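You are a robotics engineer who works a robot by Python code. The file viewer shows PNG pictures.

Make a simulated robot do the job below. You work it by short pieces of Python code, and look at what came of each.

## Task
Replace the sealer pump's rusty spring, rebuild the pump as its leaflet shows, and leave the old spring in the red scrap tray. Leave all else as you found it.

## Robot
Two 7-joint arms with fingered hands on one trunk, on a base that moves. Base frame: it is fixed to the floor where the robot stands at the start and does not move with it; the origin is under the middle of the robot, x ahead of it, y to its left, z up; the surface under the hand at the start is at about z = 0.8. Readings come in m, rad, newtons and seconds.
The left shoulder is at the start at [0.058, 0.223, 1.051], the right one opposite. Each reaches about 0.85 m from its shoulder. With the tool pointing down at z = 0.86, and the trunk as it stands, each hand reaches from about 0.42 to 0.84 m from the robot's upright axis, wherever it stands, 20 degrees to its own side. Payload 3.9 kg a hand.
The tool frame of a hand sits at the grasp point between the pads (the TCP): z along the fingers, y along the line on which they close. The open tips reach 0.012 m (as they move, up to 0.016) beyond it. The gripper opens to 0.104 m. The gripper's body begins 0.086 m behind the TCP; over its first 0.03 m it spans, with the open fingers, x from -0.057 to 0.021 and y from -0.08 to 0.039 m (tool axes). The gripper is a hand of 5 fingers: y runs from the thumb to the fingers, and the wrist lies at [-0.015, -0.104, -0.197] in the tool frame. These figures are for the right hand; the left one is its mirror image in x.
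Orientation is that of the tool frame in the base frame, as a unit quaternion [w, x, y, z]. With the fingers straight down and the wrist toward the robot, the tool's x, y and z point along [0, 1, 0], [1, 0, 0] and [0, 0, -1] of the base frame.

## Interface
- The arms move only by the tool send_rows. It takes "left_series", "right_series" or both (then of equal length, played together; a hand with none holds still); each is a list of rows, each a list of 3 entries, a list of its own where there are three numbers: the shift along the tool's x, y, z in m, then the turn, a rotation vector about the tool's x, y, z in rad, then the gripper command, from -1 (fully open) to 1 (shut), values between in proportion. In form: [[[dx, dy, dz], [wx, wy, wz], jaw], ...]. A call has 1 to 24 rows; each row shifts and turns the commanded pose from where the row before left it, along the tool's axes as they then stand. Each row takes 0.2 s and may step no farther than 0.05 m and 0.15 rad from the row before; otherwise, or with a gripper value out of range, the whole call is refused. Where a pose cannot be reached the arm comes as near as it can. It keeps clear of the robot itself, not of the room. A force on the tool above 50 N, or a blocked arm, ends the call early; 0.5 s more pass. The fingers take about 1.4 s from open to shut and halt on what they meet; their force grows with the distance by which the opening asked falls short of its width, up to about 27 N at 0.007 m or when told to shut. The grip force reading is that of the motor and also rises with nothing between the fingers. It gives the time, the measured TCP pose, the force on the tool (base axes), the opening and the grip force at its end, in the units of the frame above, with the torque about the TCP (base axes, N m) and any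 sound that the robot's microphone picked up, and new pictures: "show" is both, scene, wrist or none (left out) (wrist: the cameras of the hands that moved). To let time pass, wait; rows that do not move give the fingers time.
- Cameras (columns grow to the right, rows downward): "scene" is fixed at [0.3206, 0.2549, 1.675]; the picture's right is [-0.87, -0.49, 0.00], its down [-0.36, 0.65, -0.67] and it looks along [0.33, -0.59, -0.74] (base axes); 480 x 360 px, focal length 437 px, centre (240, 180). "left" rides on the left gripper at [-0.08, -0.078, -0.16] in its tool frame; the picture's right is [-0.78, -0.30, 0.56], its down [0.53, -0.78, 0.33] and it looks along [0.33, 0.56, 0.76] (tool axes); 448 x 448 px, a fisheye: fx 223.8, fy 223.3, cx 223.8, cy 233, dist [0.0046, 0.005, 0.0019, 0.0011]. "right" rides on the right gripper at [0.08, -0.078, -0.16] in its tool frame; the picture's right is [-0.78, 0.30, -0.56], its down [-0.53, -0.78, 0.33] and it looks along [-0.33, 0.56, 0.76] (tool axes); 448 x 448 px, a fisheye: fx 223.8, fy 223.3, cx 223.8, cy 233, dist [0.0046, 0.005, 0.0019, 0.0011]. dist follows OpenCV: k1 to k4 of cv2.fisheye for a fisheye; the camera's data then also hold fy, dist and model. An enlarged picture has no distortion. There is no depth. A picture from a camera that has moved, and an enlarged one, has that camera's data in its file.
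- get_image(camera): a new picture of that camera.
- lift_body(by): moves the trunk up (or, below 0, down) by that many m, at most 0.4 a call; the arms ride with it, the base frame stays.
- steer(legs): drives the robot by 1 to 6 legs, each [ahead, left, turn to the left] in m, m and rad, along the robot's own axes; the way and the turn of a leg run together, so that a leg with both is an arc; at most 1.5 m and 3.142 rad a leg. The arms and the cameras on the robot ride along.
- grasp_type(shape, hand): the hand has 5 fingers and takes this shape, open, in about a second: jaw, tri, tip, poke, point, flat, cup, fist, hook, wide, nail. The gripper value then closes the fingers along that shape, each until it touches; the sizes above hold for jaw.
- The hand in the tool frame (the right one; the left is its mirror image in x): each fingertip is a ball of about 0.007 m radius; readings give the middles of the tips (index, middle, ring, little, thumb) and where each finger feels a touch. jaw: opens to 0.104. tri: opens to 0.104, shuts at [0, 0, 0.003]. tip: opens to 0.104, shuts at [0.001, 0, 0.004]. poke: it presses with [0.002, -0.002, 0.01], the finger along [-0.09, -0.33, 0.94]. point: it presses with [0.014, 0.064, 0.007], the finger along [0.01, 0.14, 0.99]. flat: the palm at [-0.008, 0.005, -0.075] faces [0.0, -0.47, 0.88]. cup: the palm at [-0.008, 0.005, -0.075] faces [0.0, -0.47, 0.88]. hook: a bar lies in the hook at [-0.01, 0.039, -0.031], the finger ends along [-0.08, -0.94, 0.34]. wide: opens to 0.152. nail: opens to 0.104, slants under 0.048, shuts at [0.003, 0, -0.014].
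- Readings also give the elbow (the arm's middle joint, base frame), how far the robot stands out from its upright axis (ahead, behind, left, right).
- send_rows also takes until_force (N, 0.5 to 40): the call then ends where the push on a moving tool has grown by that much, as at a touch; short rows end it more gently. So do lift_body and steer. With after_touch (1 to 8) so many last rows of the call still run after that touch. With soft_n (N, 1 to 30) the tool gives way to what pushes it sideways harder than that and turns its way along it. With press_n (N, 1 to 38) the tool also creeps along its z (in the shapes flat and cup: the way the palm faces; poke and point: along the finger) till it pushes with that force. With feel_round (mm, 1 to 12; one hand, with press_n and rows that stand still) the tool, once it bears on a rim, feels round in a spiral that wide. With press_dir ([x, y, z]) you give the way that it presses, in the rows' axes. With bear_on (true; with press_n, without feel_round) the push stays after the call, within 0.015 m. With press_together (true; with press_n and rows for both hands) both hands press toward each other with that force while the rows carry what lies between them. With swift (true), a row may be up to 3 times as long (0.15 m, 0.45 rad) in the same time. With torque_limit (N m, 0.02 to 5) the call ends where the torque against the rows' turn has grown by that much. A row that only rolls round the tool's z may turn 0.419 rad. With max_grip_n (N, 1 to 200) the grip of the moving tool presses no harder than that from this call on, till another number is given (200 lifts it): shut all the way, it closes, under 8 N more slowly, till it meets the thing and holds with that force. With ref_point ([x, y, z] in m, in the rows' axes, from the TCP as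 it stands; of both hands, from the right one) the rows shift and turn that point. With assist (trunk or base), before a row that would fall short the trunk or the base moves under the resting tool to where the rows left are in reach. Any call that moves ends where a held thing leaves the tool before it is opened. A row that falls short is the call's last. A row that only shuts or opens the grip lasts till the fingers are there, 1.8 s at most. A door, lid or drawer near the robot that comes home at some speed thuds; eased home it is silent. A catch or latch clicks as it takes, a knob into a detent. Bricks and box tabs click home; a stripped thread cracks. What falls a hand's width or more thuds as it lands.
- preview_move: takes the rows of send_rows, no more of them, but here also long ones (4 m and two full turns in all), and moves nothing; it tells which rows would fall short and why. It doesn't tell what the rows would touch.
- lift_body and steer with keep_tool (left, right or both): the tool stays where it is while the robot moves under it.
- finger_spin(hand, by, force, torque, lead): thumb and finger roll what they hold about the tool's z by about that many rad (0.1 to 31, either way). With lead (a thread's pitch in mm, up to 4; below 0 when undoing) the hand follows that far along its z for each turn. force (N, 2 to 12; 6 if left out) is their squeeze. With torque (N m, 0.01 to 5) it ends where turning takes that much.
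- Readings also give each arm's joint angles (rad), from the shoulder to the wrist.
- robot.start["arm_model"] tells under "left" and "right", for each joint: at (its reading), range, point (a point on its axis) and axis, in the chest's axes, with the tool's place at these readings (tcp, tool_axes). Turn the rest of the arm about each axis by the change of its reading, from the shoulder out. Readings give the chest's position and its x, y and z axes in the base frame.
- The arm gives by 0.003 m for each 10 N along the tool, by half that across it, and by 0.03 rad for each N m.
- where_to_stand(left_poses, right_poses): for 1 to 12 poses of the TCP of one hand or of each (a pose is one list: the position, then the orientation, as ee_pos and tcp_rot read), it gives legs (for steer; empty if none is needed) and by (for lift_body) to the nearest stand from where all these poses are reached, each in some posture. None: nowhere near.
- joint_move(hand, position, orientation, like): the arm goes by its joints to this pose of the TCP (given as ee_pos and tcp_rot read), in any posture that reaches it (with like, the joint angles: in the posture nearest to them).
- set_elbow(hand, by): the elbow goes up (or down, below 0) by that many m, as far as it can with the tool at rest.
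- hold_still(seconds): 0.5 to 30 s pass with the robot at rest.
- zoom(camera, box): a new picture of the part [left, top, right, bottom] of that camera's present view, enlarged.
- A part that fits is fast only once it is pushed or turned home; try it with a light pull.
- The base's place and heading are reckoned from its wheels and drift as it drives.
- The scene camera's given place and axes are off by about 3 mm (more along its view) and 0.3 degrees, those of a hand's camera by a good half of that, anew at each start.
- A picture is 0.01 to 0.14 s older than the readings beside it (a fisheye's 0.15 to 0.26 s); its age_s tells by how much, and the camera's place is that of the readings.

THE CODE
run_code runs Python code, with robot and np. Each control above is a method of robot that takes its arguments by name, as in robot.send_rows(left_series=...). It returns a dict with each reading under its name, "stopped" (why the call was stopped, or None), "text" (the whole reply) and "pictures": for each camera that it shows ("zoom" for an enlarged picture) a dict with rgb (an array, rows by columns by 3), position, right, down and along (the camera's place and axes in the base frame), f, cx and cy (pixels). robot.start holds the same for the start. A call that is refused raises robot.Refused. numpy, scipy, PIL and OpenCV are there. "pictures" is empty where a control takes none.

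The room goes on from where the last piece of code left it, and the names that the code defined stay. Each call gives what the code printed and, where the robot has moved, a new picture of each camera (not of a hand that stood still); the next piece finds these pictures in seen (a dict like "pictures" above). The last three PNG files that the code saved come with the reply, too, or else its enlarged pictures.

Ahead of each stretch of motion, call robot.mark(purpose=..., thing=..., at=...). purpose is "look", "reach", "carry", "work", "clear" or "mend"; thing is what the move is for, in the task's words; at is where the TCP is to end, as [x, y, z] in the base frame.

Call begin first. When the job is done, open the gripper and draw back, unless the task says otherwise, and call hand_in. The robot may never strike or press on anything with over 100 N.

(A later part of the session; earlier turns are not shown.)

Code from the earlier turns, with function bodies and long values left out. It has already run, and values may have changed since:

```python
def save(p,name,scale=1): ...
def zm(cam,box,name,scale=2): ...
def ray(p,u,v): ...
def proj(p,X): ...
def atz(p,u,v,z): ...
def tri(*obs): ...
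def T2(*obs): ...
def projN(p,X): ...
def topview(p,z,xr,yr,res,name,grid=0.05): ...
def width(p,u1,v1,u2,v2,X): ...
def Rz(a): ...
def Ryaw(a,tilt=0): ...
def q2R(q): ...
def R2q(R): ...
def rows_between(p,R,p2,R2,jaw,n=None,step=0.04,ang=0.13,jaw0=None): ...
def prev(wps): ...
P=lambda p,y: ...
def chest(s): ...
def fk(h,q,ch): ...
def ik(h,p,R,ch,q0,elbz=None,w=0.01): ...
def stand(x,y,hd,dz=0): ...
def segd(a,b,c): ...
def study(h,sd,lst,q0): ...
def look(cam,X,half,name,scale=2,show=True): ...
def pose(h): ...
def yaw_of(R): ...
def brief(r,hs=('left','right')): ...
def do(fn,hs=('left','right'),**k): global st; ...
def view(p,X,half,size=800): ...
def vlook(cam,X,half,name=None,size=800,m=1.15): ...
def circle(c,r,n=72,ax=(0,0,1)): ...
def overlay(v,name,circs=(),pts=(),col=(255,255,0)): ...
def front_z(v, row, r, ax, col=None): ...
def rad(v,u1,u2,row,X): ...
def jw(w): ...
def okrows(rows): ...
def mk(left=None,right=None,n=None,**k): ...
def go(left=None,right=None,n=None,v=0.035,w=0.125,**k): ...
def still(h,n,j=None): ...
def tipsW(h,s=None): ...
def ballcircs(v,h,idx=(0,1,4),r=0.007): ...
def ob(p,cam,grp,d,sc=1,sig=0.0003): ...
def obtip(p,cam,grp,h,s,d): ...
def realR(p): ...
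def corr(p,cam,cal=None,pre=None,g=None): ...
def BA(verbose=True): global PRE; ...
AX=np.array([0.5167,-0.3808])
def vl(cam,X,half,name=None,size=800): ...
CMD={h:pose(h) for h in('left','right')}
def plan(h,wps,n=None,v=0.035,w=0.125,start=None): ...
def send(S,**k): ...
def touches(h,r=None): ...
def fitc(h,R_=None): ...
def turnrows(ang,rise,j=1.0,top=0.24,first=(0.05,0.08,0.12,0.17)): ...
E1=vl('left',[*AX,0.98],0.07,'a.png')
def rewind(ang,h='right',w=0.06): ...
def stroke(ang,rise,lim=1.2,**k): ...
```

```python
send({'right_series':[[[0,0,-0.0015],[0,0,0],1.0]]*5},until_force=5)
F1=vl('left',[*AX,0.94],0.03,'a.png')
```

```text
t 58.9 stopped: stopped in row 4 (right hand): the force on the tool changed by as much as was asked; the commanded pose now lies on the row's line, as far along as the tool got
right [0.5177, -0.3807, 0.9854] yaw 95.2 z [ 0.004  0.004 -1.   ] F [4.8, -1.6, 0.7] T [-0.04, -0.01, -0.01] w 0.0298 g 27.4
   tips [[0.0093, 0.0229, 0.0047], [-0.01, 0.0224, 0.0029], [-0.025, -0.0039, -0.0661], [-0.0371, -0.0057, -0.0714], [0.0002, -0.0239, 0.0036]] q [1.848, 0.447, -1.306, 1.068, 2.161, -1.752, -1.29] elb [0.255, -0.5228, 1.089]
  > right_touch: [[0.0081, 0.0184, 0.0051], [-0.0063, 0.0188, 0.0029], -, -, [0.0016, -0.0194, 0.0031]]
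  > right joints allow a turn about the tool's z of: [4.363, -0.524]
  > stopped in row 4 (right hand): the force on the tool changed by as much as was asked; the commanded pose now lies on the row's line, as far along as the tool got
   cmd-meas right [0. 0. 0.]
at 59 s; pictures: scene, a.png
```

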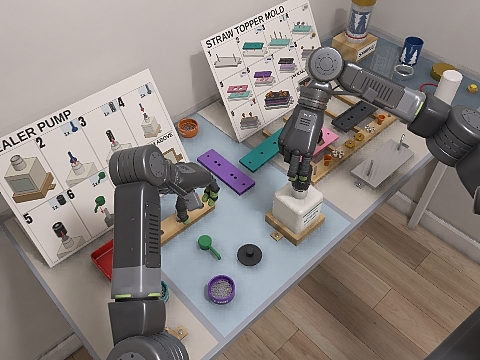

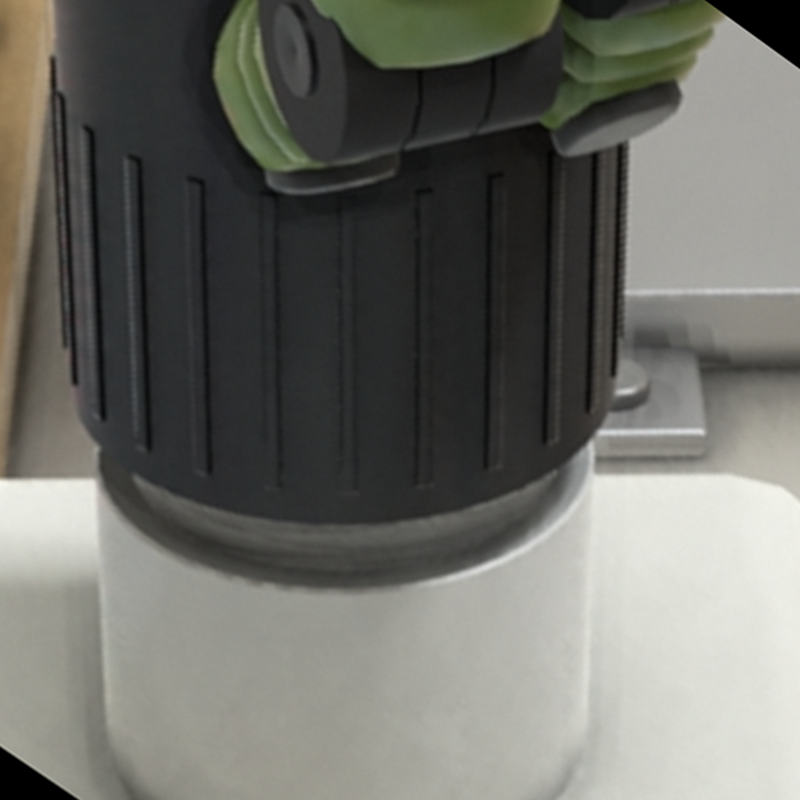

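```python
CMD['right']=(np.array([0.5167,-0.3808,0.9850]),Ryaw(95))
rewind(np.radians(150))
stroke(-np.radians(150),0.003)
F1=vl('left',[*AX,0.94],0.03,'a.png');F3=vl('right',[*AX,0.97],0.055,'c.png')
```

```text
t 66.1 stopped: None
right [0.5158, -0.3809, 0.9857] yaw -55.0 z [-0.006 -0.002 -1.   ] F [0.5, -0.5, 0.8] T [-0.03, -0.03, -0.03] w 0.0304 g 27.1
   tips [[0.0091, 0.0236, 0.0039], [-0.0099, 0.023, 0.0041], [-0.0251, -0.0069, -0.0598], [-0.0357, -0.0065, -0.0658], [-0.0002, -0.024, 0.0028]] q [2.171, 0.464, -1.7, 1.751, 1.328, -1.712, 1.752] elb [0.2256, -0.5164, 1.1745]
  > left_mean force: [0.17, 0.1, 0.14]
  > right_mean force: [0.33, -0.37, 0.07]
  > right_touch: [[0.0069, 0.0199, 0.0044], [-0.0096, 0.0189, 0.0034], -, -, [-0.0003, -0.0191, 0.0025]]
  > right joints allow a turn about the tool's z of: [1.745, -3.142]
   cmd-meas right [ 0.9  0.1 -0.7]
t 69.4 stopped: None
right [0.516, -0.3816, 0.9858] yaw 95.2 z [-0.004  0.006 -1.   ] F [3.3, -1.2, -2.8] T [0.02, -0.03, -0.03] w 0.0278 g 26.9
   tips [[0.0076, 0.0223, 0.0043], [-0.0099, 0.0221, 0.0036], [-0.0255, -0.005, -0.0647], [-0.0369, -0.0062, -0.071], [-0.0018, -0.0251, 0.0031]] q [1.834, 0.44, -1.29, 1.061, 2.152, -1.765, -1.286] elb [0.2507, -0.5196, 1.0906]
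  > left_mean force: [0.03, 0.28, 0.58]
  > right_mean force: [2.84, -1.61, -2.07]
  > right_touch: [[0.0072, 0.019, 0.0041], [-0.0085, 0.0181, 0.004], -, -, [-0.001, -0.0209, 0.0029]]
  > right joints allow a turn about the tool's z of: [4.363, -0.524]
   cmd-meas right [0.7 0.8 2.2]
at 69 s; pictures: scene, a.png, c.png
```

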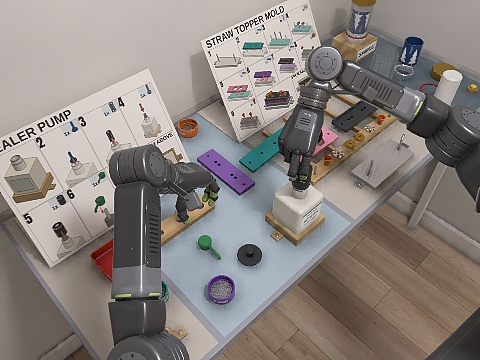

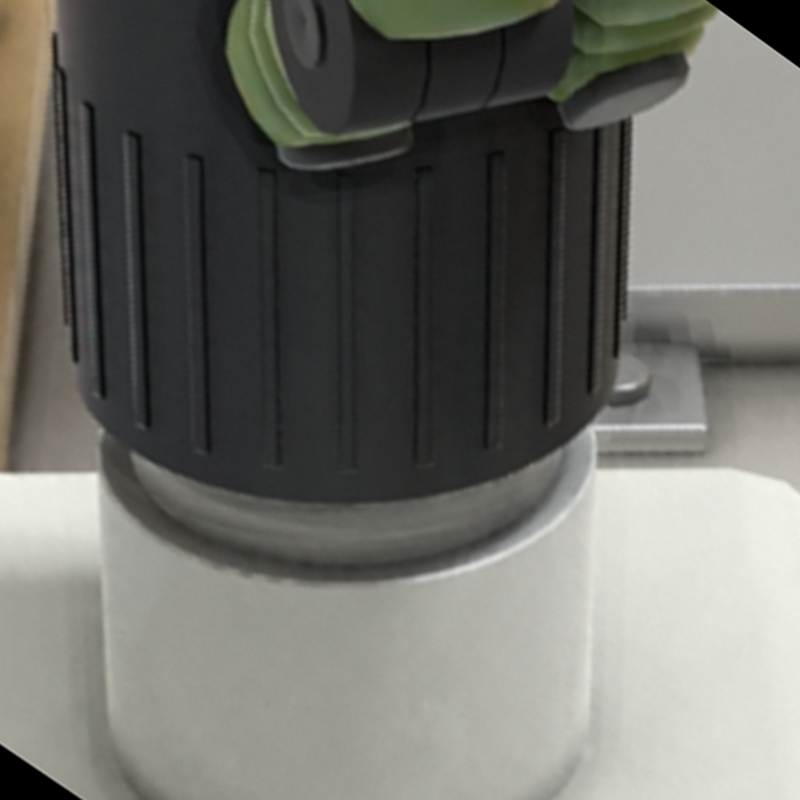

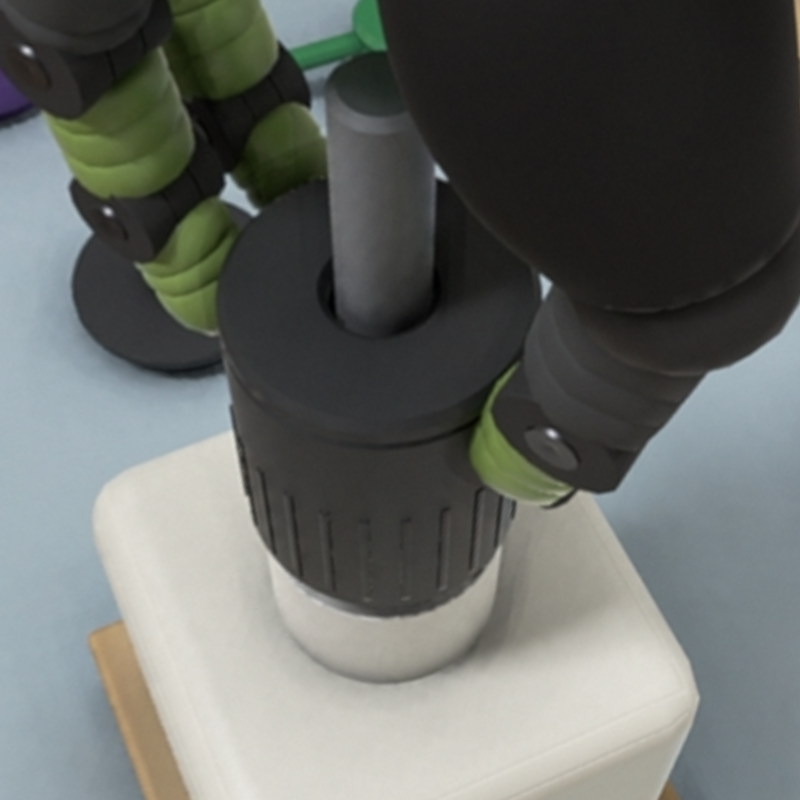

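```python
rewind(np.radians(150))
stroke(-np.radians(150),0.003)
F1=vl('left',[*AX,0.94],0.03,'a.png');F3=vl('right',[*AX,0.97],0.055,'c.png')
```

```text
t 75.9 stopped: None
right [0.5153, -0.3817, 0.9875] yaw -55.2 z [-0.001  0.004 -1.   ] F [-0.1, -1.2, 0.3] T [0.03, -0.01, -0.01] w 0.0292 g 27.5
   tips [[0.0088, 0.0223, 0.004], [-0.0095, 0.0221, 0.0036], [-0.0247, -0.0073, -0.06], [-0.0363, -0.0058, -0.0664], [-0.0002, -0.0249, 0.0033]] q [2.126, 0.471, -1.667, 1.747, 1.299, -1.73, 1.745] elb [0.2254, -0.5183, 1.1728]
  > left_mean force: [-0.01, -0.21, 0.06]
  > right_mean force: [0.21, -0.53, 0.03]
  > right_touch: [[0.008, 0.0188, 0.0037], [-0.0061, 0.0179, 0.0037], -, -, [-0.0006, -0.0199, 0.0033]]
  > right joints allow a turn about the tool's z of: [1.745, -3.142]
   cmd-meas right [1.4 0.9 0.5]
t 79.2 stopped: None
right [0.5165, -0.3805, 0.9899] yaw 95.2 z [-0.002  0.002 -1.   ] F [5.1, 0.7, -2.7] T [0.02, -0.01, -0.01] w 0.0278 g 27.3
   tips [[0.0093, 0.0223, 0.004], [-0.0095, 0.0221, 0.0036], [-0.0255, -0.0048, -0.0643], [-0.0366, -0.0063, -0.0699], [-0.0013, -0.0243, 0.0029]] q [1.841, 0.44, -1.283, 1.061, 2.149, -1.77, -1.278] elb [0.2544, -0.5208, 1.0935]
  > left_mean force: [0.18, 0.11, 0.01]
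  > right_mean force: [4.14, 0.01, -3.18]
  > right_touch: [[0.0064, 0.0198, 0.004], [-0.0079, 0.0178, 0.0041], -, -, [-0.0023, -0.0209, 0.0027]]
  > right joints allow a turn about the tool's z of: [4.363, -0.524]
   cmd-meas right [ 0.2 -0.3  1.1]
at 79 s; pictures: scene, a.png, c.png
```

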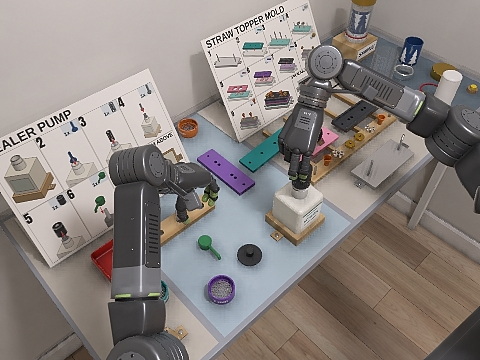

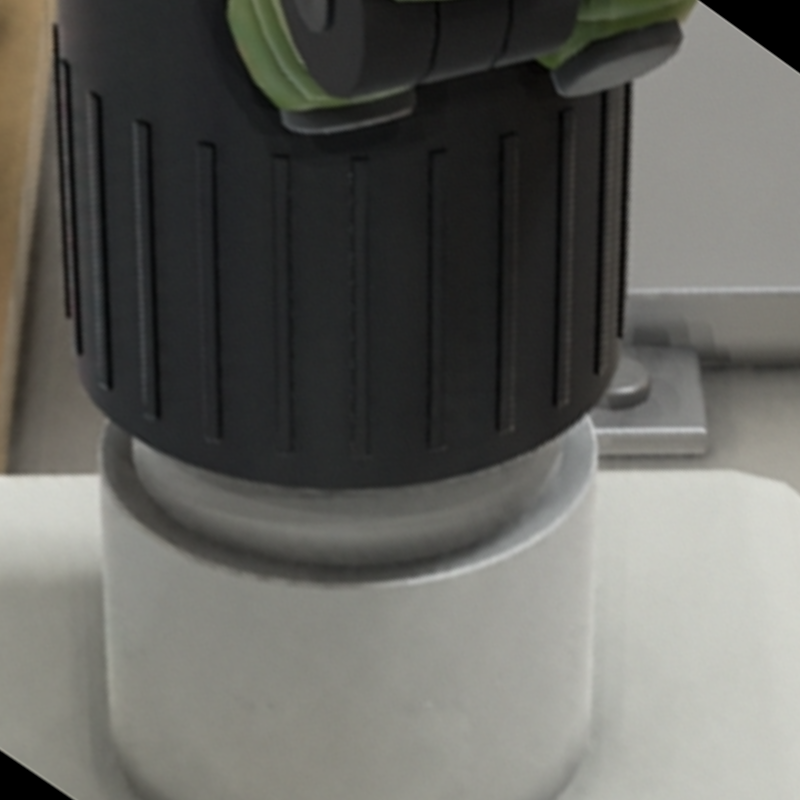

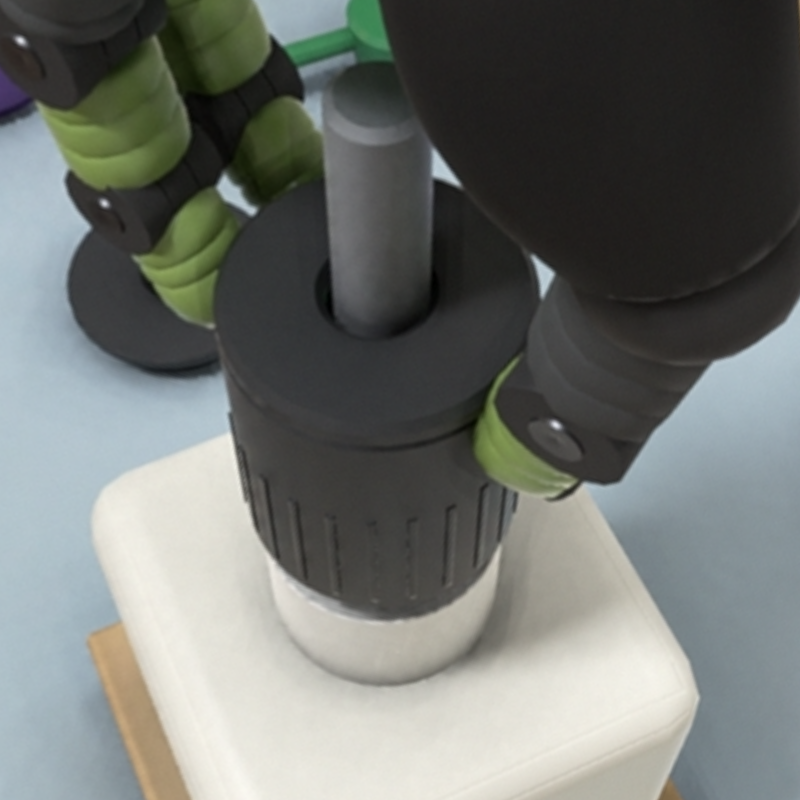

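```python
def rewind(ang,dz=0,h='right',w=0.056):
    rows=[[[0,0,0],[0,0,0],jw(w)]]+turnrows(ang,dz,jw(w),top=0.3,first=(0.1,0.2))+[[[0,0,0],[0,0,0],jw(w)],[[0,0,0],[0,0,0],1.0]]
    return send({h+'_series':rows})
rewind(np.radians(150),-0.004)
stroke(-np.radians(150),0.003)
F1=vl('left',[*AX,0.94],0.03,'a.png');F3=vl('right',[*AX,0.97],0.055,'c.png')
```

```text
t 86.9 stopped: None
right [0.5144, -0.3822, 0.9866] yaw -55.1 z [ 0.001 -0.002 -1.   ] F [-0.8, -1.8, 0.2] T [-0.01, -0.04, -0.02] w 0.0273 g 27.3
   tips [[0.0092, 0.0226, 0.0034], [-0.0094, 0.0216, 0.0037], [-0.0252, -0.0058, -0.0642], [-0.037, -0.006, -0.0687], [-0.0012, -0.0239, 0.0025]] q [2.159, 0.469, -1.676, 1.751, 1.318, -1.728, 1.751] elb [0.2269, -0.5174, 1.1721]
  > left_mean force: [-0.13, -0.11, -0.01]
  > right_mean force: [-0.03, -0.75, 0.0]
  > right_touch: [[0.0075, 0.0193, 0.0041], [-0.0075, 0.018, 0.005], -, -, [-0.0004, -0.02, 0.0031]]
  > right joints allow a turn about the tool's z of: [1.745, -3.142]
   cmd-meas right [2.3 1.4 0.4]
t 90.2 stopped: None
right [0.5188, -0.3801, 0.9892] yaw 94.8 z [ 0.008  0.006 -1.   ] F [6.6, -0.2, -1.1] T [-0.02, -0.03, -0.01] w 0.026 g 27.0
   tips [[0.0099, 0.023, 0.0044], [-0.009, 0.0207, 0.0045], [-0.0249, -0.0036, -0.0652], [-0.0369, -0.0058, -0.0707], [-0.0001, -0.0251, 0.0027]] q [1.843, 0.442, -1.281, 1.066, 2.149, -1.761, -1.279] elb [0.2541, -0.5222, 1.09]
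  > left_mean force: [-0.05, -0.15, -0.02]
  > right_mean force: [5.55, -1.08, -1.29]
  > right_touch: [[0.0086, 0.0188, 0.0045], [-0.0069, 0.017, 0.004], -, -, [0.0012, -0.0213, 0.0032]]
  > right joints allow a turn about the tool's z of: [4.363, -0.524]
   cmd-meas right [-2.1 -0.7  0.8]
at 90 s; pictures: scene, a.png, c.png
```

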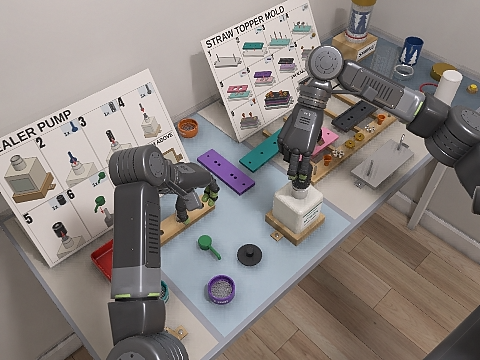

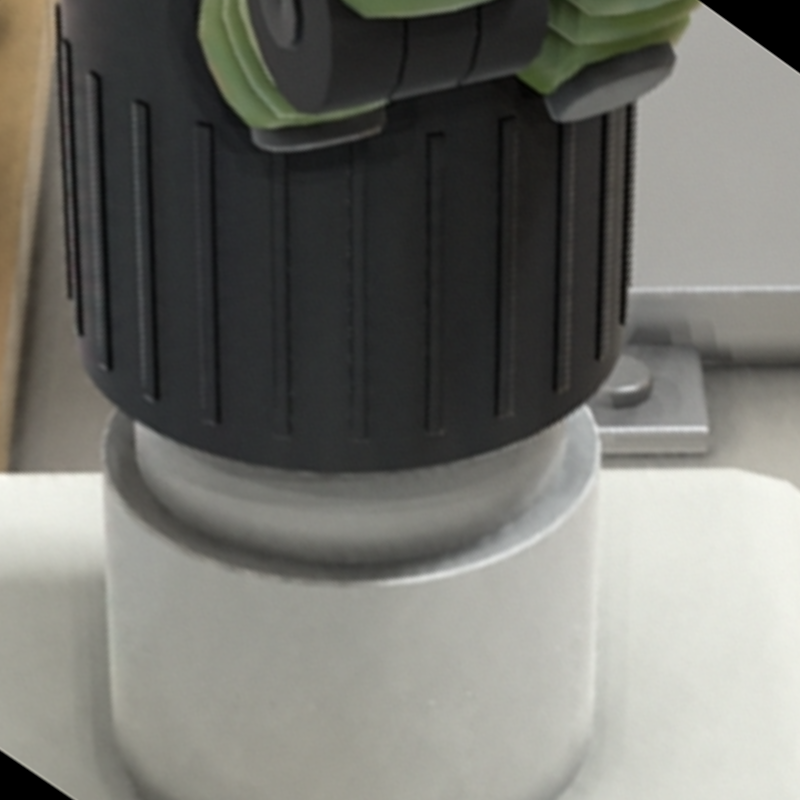

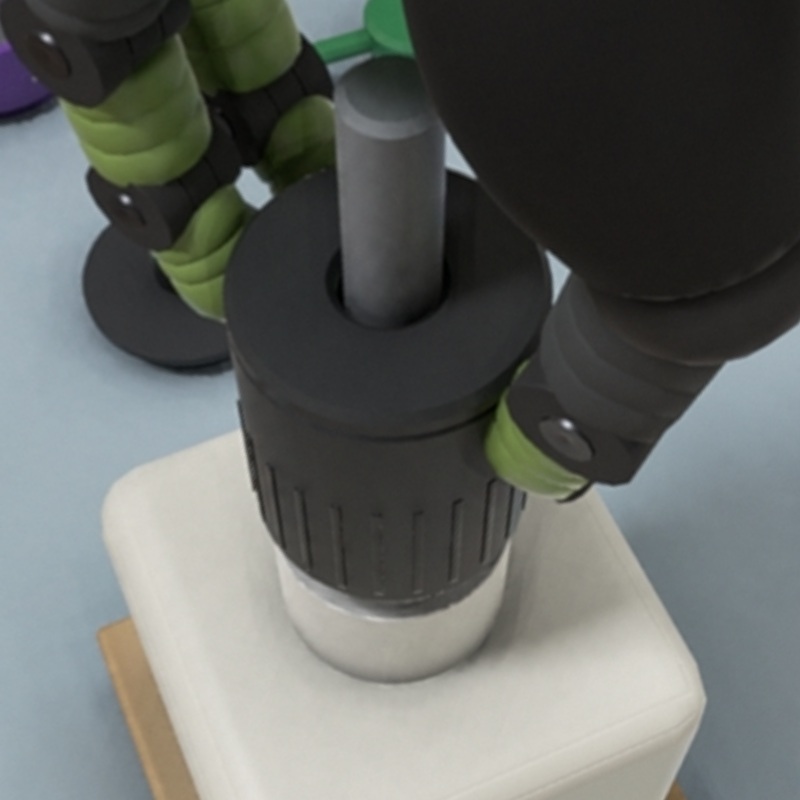

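```python
rewind(np.radians(150),-0.002)
stroke(-np.radians(150),0.0035)
F1=vl('left',[*AX,0.94],0.03,'a.png');F3=vl('right',[*AX,0.97],0.055,'c.png')
```

```text
t 96.7 stopped: None
right [0.5164, -0.382, 0.987] yaw -55.1 z [ 0.  0. -1.] F [1.8, -2.6, 0.6] T [-0.01, -0.01, -0.05] w 0.0297 g 26.6
   tips [[0.0099, 0.023, 0.0044], [-0.0084, 0.0233, 0.0047], [-0.0246, -0.0065, -0.0603], [-0.0353, -0.0078, -0.0672], [-0.0005, -0.0236, 0.003]] q [2.164, 0.466, -1.681, 1.749, 1.321, -1.724, 1.751] elb [0.2246, -0.5137, 1.1724]
  > left_mean force: [-0.01, -0.34, -0.07]
  > right_mean force: [0.7, -0.85, 0.12]
  > right_touch: [[0.0089, 0.0187, 0.0035], [-0.0074, 0.0187, 0.0038], -, -, [-0.0004, -0.0203, 0.0029]]
  > right joints allow a turn about the tool's z of: [1.745, -3.142]
   cmd-meas right [0.3 1.2 1. ]
t 100.0 stopped: None
right [0.5165, -0.3812, 0.9892] yaw 95.0 z [ 0.006  0.004 -1.   ] F [3.8, 0.2, -3.2] T [-0.02, -0.01, -0.04] w 0.0286 g 27.2
   tips [[0.0084, 0.0227, 0.0042], [-0.0081, 0.0213, 0.0041], [-0.0247, -0.0044, -0.064], [-0.0369, -0.0066, -0.0697], [0.0, -0.0251, 0.0035]] q [1.836, 0.442, -1.276, 1.065, 2.142, -1.766, -1.279] elb [0.2473, -0.5203, 1.088]
  > left_mean force: [-0.18, -0.34, -0.05]
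  > right_mean force: [3.44, 0.44, -3.98]
  > right_touch: [[0.0069, 0.0197, 0.0042], [-0.0072, 0.0189, 0.0049], -, -, [-0.0004, -0.0202, 0.0026]]
  > right joints allow a turn about the tool's z of: [4.363, -0.524]
   cmd-meas right [0.2 0.4 2.3]
at 100 s; pictures: scene, a.png, c.png
```

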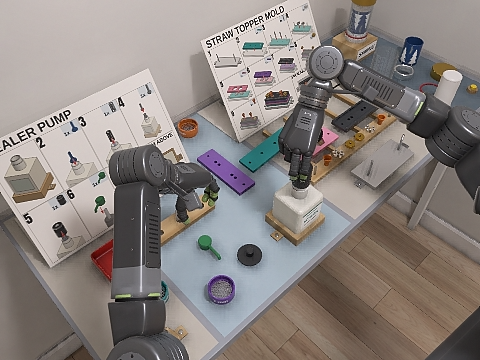

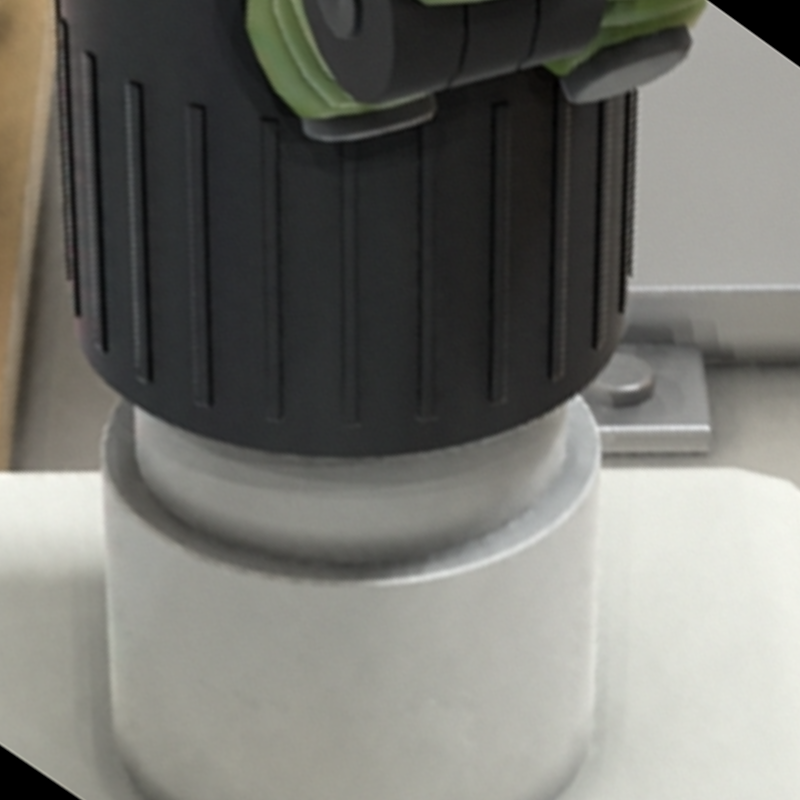

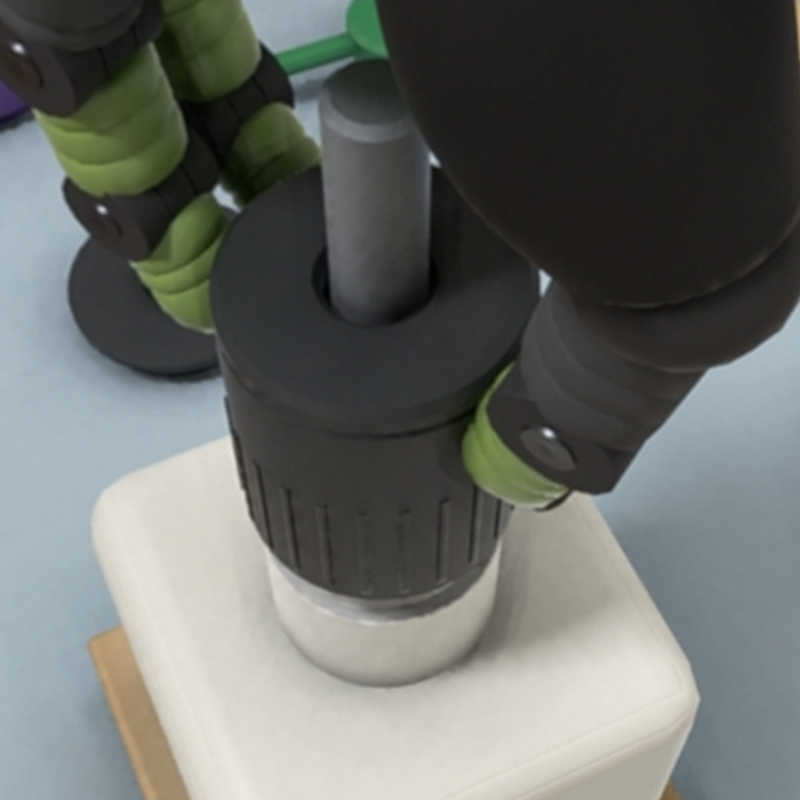

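```python
rewind(np.radians(150),-0.002)
stroke(-np.radians(150),0.0035)
F1=vl('left',[*AX,0.94],0.03,'a.png');F3=vl('right',[*AX,0.97],0.055,'c.png')
```

```text
t 106.6 stopped: None
right [0.5157, -0.3812, 0.9874] yaw -55.2 z [-0.004 -0.001 -1.   ] F [0.5, -1.0, 0.5] T [0.03, 0.02, 0.02] w 0.031 g 26.1
   tips [[0.0084, 0.0227, 0.0042], [-0.0087, 0.0221, 0.0037], [-0.0245, -0.0073, -0.0609], [-0.0359, -0.0078, -0.0656], [0.0, -0.0251, 0.0035]] q [2.14, 0.466, -1.66, 1.744, 1.306, -1.744, 1.742] elb [0.2279, -0.5137, 1.1678]
  > left_mean force: [-0.14, -0.13, 0.04]
  > right_mean force: [0.17, -0.5, 0.12]
  > right_touch: [[0.0076, 0.0196, 0.0037], [-0.0068, 0.0182, 0.0048], -, -, [-0.0006, -0.0191, 0.0025]]
  > right joints allow a turn about the tool's z of: [1.745, -3.142]
   cmd-meas right [1.  0.4 2.1]
t 109.9 stopped: None
right [0.5168, -0.3815, 0.9906] yaw 94.6 z [-0.     0.008 -1.   ] F [-0.3, 0.2, 0.0] T [0.0, -0.02, -0.02] w 0.0289 g 27.1
   tips [[0.0084, 0.0227, 0.0042], [-0.0087, 0.0221, 0.0037], [-0.025, -0.004, -0.0662], [-0.0364, -0.005, -0.0697], [0.0013, -0.0249, 0.0033]] q [1.827, 0.44, -1.257, 1.063, 2.133, -1.773, -1.267] elb [0.2554, -0.5213, 1.0862]
  > left_mean force: [0.26, 0.51, -0.26]
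  > right_mean force: [-0.34, -0.01, -0.05]
  > right_touch: [[0.0071, 0.0188, 0.0041], [-0.0076, 0.0183, 0.004], -, -, [0.001, -0.0192, 0.0032]]
  > right joints allow a turn about the tool's z of: [4.363, -0.524]
   cmd-meas right [-0.1  0.7  2.4]
at 110 s; pictures: scene, a.png, c.png
```

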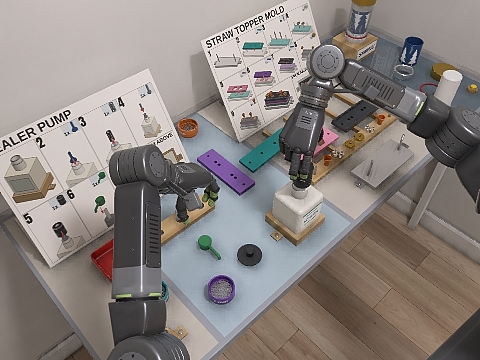

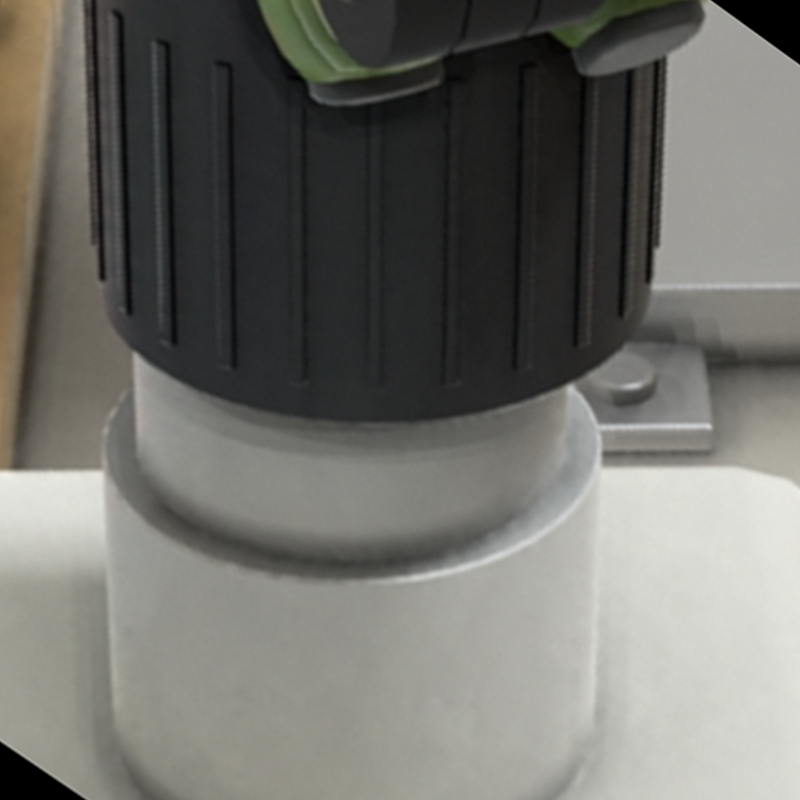

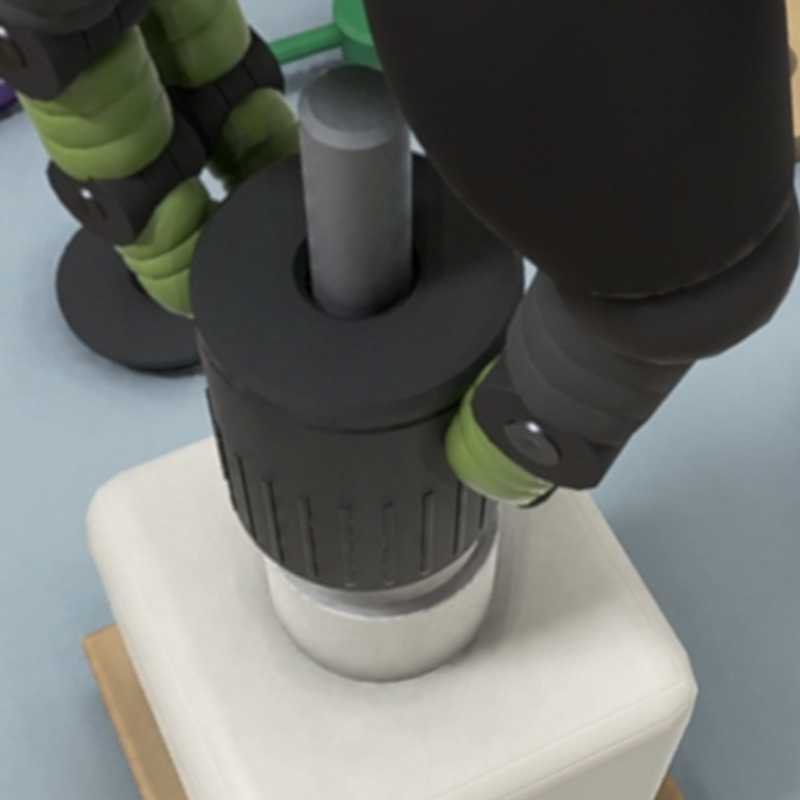

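```python
COL_FREE=pose('right');COL_FREE_CMD=CMD['right']
robot.mark(purpose='carry',thing='pump collar',at=[0.518,-0.382,1.09])
c=CMD['right'][0]+[0.0013,-0.0013,0]
go(right=[(c+[0,0,0.004],None),(c+[0,0,0.045],None)],v=0.008)
F1=vl('left',[*AX,0.99],0.07,'a.png');F2=vl('scene',[*AX,0.99],0.07,'b.png')
```

```text
t 112.0 stopped: None
right [0.5191, -0.3821, 1.0363] yaw 94.6 z [ 0.002  0.004 -1.   ] F [-0.1, -0.5, 0.2] T [0.0, 0.0, 0.04] w 0.0291 g 26.4
   tips [[0.0084, 0.0227, 0.0042], [-0.0087, 0.0221, 0.0037], [-0.025, -0.004, -0.0662], [-0.0364, -0.005, -0.0697], [0.0013, -0.0249, 0.0033]] q [1.918, 0.391, -1.257, 0.956, 2.166, -1.847, -1.258] elb [0.2602, -0.5067, 1.1156]
  > right_touch: [[0.0065, 0.0189, 0.0036], [-0.0075, 0.0182, 0.004], -, -, [0.0014, -0.0205, 0.0026]]
  > right joints allow a turn about the tool's z of: [4.014, -0.349]
   cmd-meas right [-1.1 -0.   1.7]
at 112 s; pictures: scene, right, a.png, b.png
```

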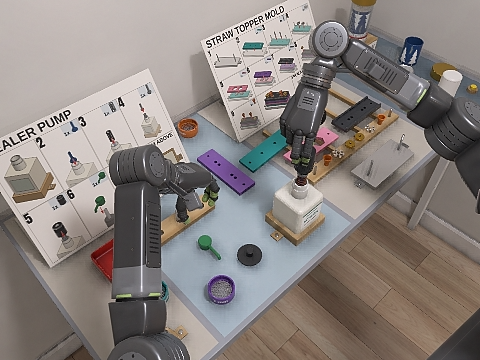

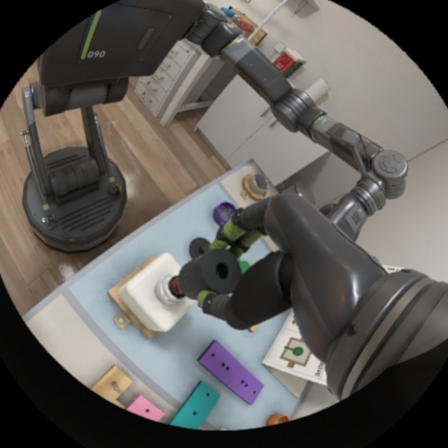

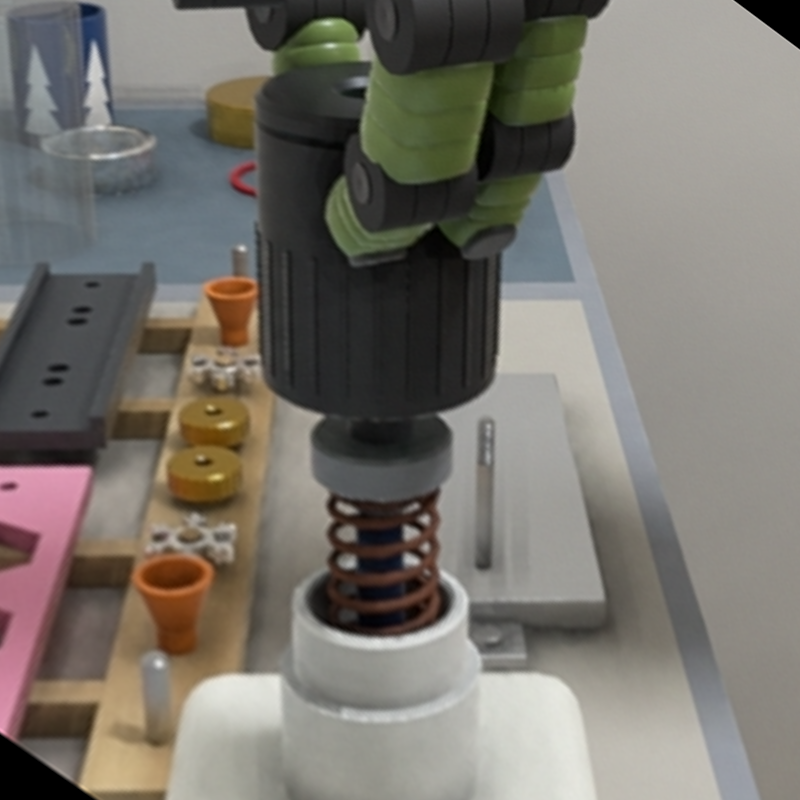

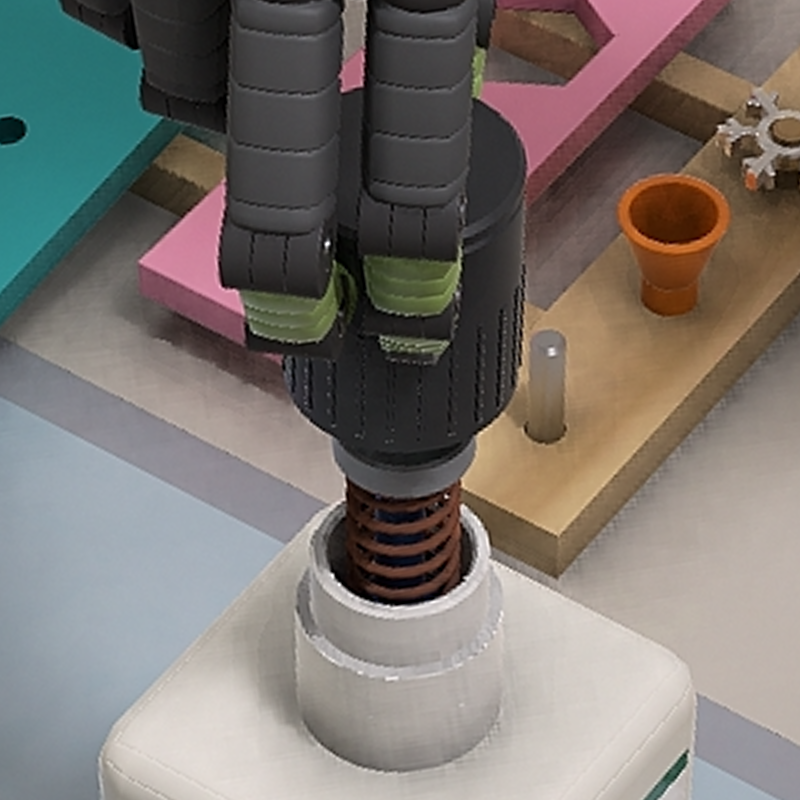

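```python
CP=np.array([0.45,-0.52])
robot.mark(purpose='carry',thing='pump collar',at=[0.45,-0.52,0.84])
c=CMD['right'][0]
go(right=[(c+[0,0,0.052],Ryaw(85)),([0.495,-0.43,1.092],Ryaw(65)),([0.455,-0.51,1.0],Ryaw(40)),([*CP,0.90],None),([*CP,0.85],None)])
send({'right_series':[[[0,0,0.002],[0,0,0],1.0]]*9},until_force=2.5)
F1=vl('left',[*AX,0.985],0.06,'a.png');F2=vl('scene',[*CP,0.84],0.08,'b.png')
```

```text
t 116.1 stopped: None
right [0.4483, -0.5219, 0.8449] yaw 39.8 z [ 0.003  0.001 -1.   ] F [-0.8, -0.4, -0.4] T [-0.02, -0.02, -0.01] w 0.0285 g 26.9
   tips [[0.0084, 0.0227, 0.0042], [-0.0087, 0.0221, 0.0037], [-0.025, -0.004, -0.0662], [-0.0364, -0.005, -0.0697], [0.0013, -0.0249, 0.0033]] q [1.625, 1.068, -1.438, 1.599, 1.904, -1.079, -0.682] elb [0.0733, -0.6128, 1.0358]
  > right_touch: [[0.0069, 0.0191, 0.0041], [-0.0069, 0.018, 0.0038], -, -, [-0.0003, -0.0192, 0.0031]]
  > right joints allow a turn about the tool's z of: [3.491, -2.269]
   cmd-meas right [1.7 1.9 5.1]
t 117.7 stopped: stopped in row 6 (right hand): the force on the tool changed by as much as was asked; the commanded pose now lies on the row's line, as far along as the tool got
right [0.4496, -0.5206, 0.8398] yaw 39.8 z [ 0.003  0.001 -1.   ] F [0.6, -0.2, 1.0] T [0.03, 0.02, -0.04] w 0.0285 g 27.1
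   tips [[0.0084, 0.0227, 0.0042], [-0.0087, 0.0221, 0.0037], [-0.025, -0.004, -0.0662], [-0.0364, -0.005, -0.0697], [0.0013, -0.0249, 0.0033]] q [1.613, 1.065, -1.438, 1.597, 1.901, -1.068, -0.686] elb [0.0738, -0.6072, 1.0354]
  > right_touch: [[0.0071, 0.0189, 0.0042], [-0.0075, 0.0181, 0.0042], -, -, [0.0017, -0.0198, 0.0037]]
  > right joints allow a turn about the tool's z of: [3.491, -2.443]
  > stopped in row 6 (right hand): the force on the tool changed by as much as was asked; the commanded pose now lies on the row's line, as far along as the tool got
   cmd-meas right [0. 0. 0.]
at 118 s; pictures: scene, right, a.png, b.png
```

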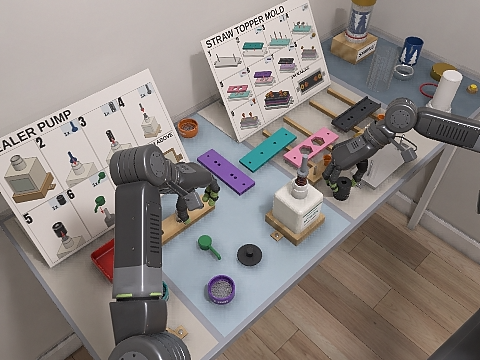

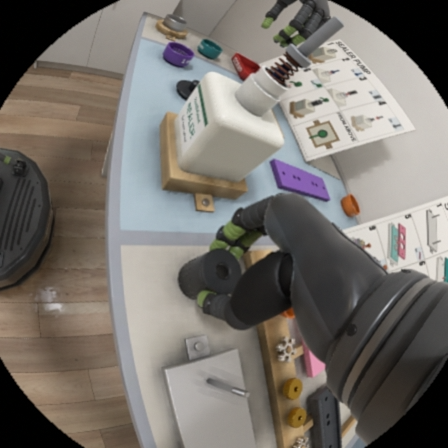

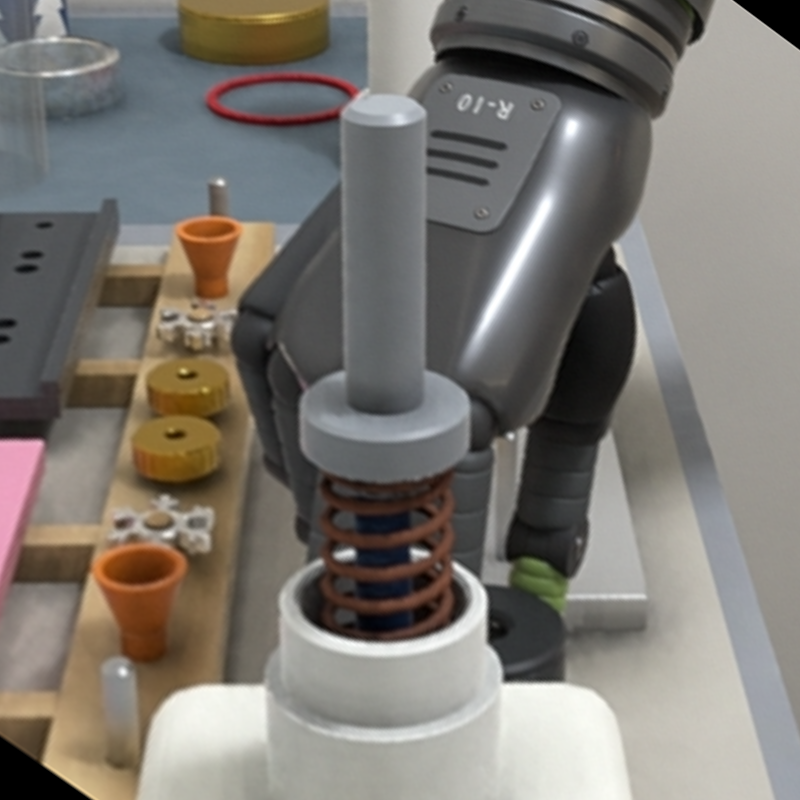

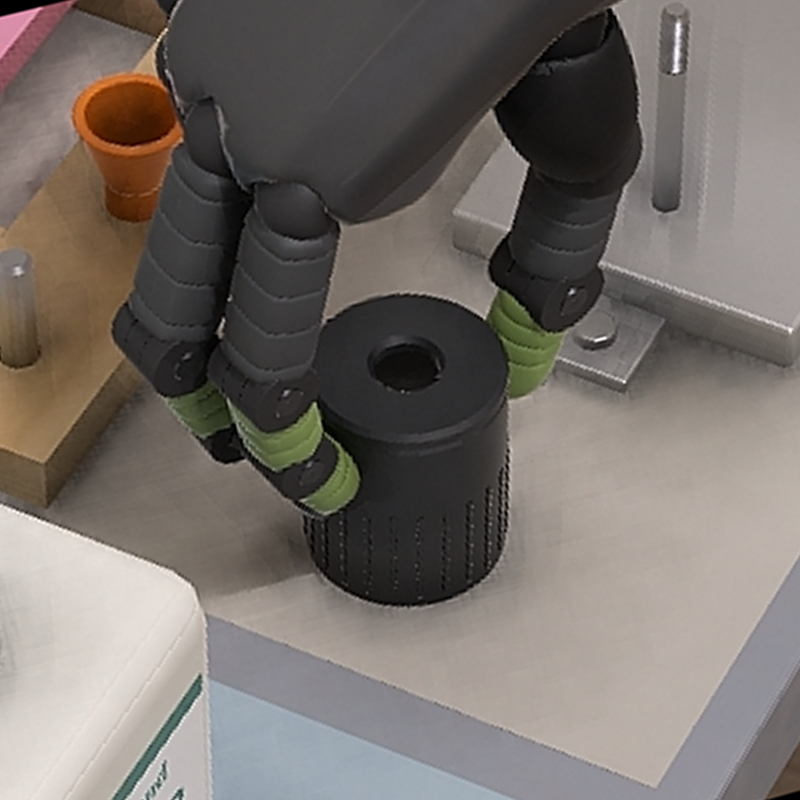

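```python
def z_on_axis(v,u,vv,ax):
    o,d=ray(v,u,vv);t=((np.array(ax[:2])-o[:2])@d[:2])/(d[:2]@d[:2]);return o+d*t
for nm,(u,v_) in dict(stemtop=(384,106),flangetop=(386,403),necktop=(383,597)).items(): print(nm,z_on_axis(F1,u,v_,AX))
print('flange bottom',front_z(F1,482,0.0125,AX),'neck shoulder',front_z(F1,738,0.018,AX))
COL_PARK=pose('right')
CMD['right']=(np.array([0.4496,-0.5206,0.8398]),Ryaw(40))
robot.mark(purpose='clear',thing='pump collar',at=[0.45,-0.52,0.90])
send(still('right',1,jw(0.058)))
robot.mark(purpose='reach',thing='pump plunger',at=[0.516,-0.383,1.009])
PG=AX+[0.0008,-0.0008]-0.002*Ryaw(40)[:2,1]
go(right=[([0.4496,-0.5206,0.90],None),([0.455,-0.50,1.02],None),([0.50,-0.41,1.062],None,jw(0.045)),([*PG,1.045],None,jw(0.04)),([*PG,1.009],None,jw(0.034))])
G1=vl('left',[*AX,0.99],0.055,'a.png');G2=vl('scene',[*AX,0.99],0.055,'b.png');G3=vl('right',[*AX,0.99],0.045,'c.png')
```

```text
stemtop [ 0.5188 -0.3815  1.0308]
flangetop [ 0.5187 -0.3814  0.9845]
necktop [ 0.5192 -0.3816  0.9508]
flange bottom 0.9777 neck shoulder 0.9366
t 119.4 stopped: None
right [0.4506, -0.5201, 0.8407] yaw 39.8 z [ 0.003  0.001 -1.   ] F [-0.2, -0.7, 0.0] T [0.0, -0.01, -0.01] w 0.058 g 0.1
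   tips [[0.0081, 0.0365, 0.0039], [-0.0085, 0.0364, 0.0039], [-0.025, -0.0074, -0.0563], [-0.0373, -0.008, -0.0621], [0.0005, -0.0372, 0.0035]] q [1.613, 1.061, -1.438, 1.595, 1.899, -1.068, -0.684] elb [0.0739, -0.6104, 1.0343]
  > left_mean force: [-0.08, 0.09, 0.06]
  > right_mean force: [-0.14, 0.18, 0.43]
  > right joints allow a turn about the tool's z of: [3.491, -2.443]
   cmd-meas right [-1.  -0.5 -0.9]
t 122.5 stopped: None
right [0.5163, -0.3824, 1.0094] yaw 39.8 z [ 0.  0. -1.] F [-0.6, 0.9, -0.2] T [0.01, 0.03, 0.0] w 0.0311 g 0.0
   tips [[0.008, 0.0207, 0.0031], [-0.009, 0.0225, 0.0028], [-0.025, -0.0074, -0.0563], [-0.0363, -0.0083, -0.0631], [0.0017, -0.0173, 0.0027]] q [1.943, 0.709, -1.375, 1.559, 1.869, -1.269, -0.225] elb [0.1793, -0.5718, 1.107]
  > right joints allow a turn about the tool's z of: [3.142, -1.396]
   cmd-meas right [-0.3 -0.5 -0.4]
at 123 s; pictures: scene, right, a.png, b.png, c.png
```

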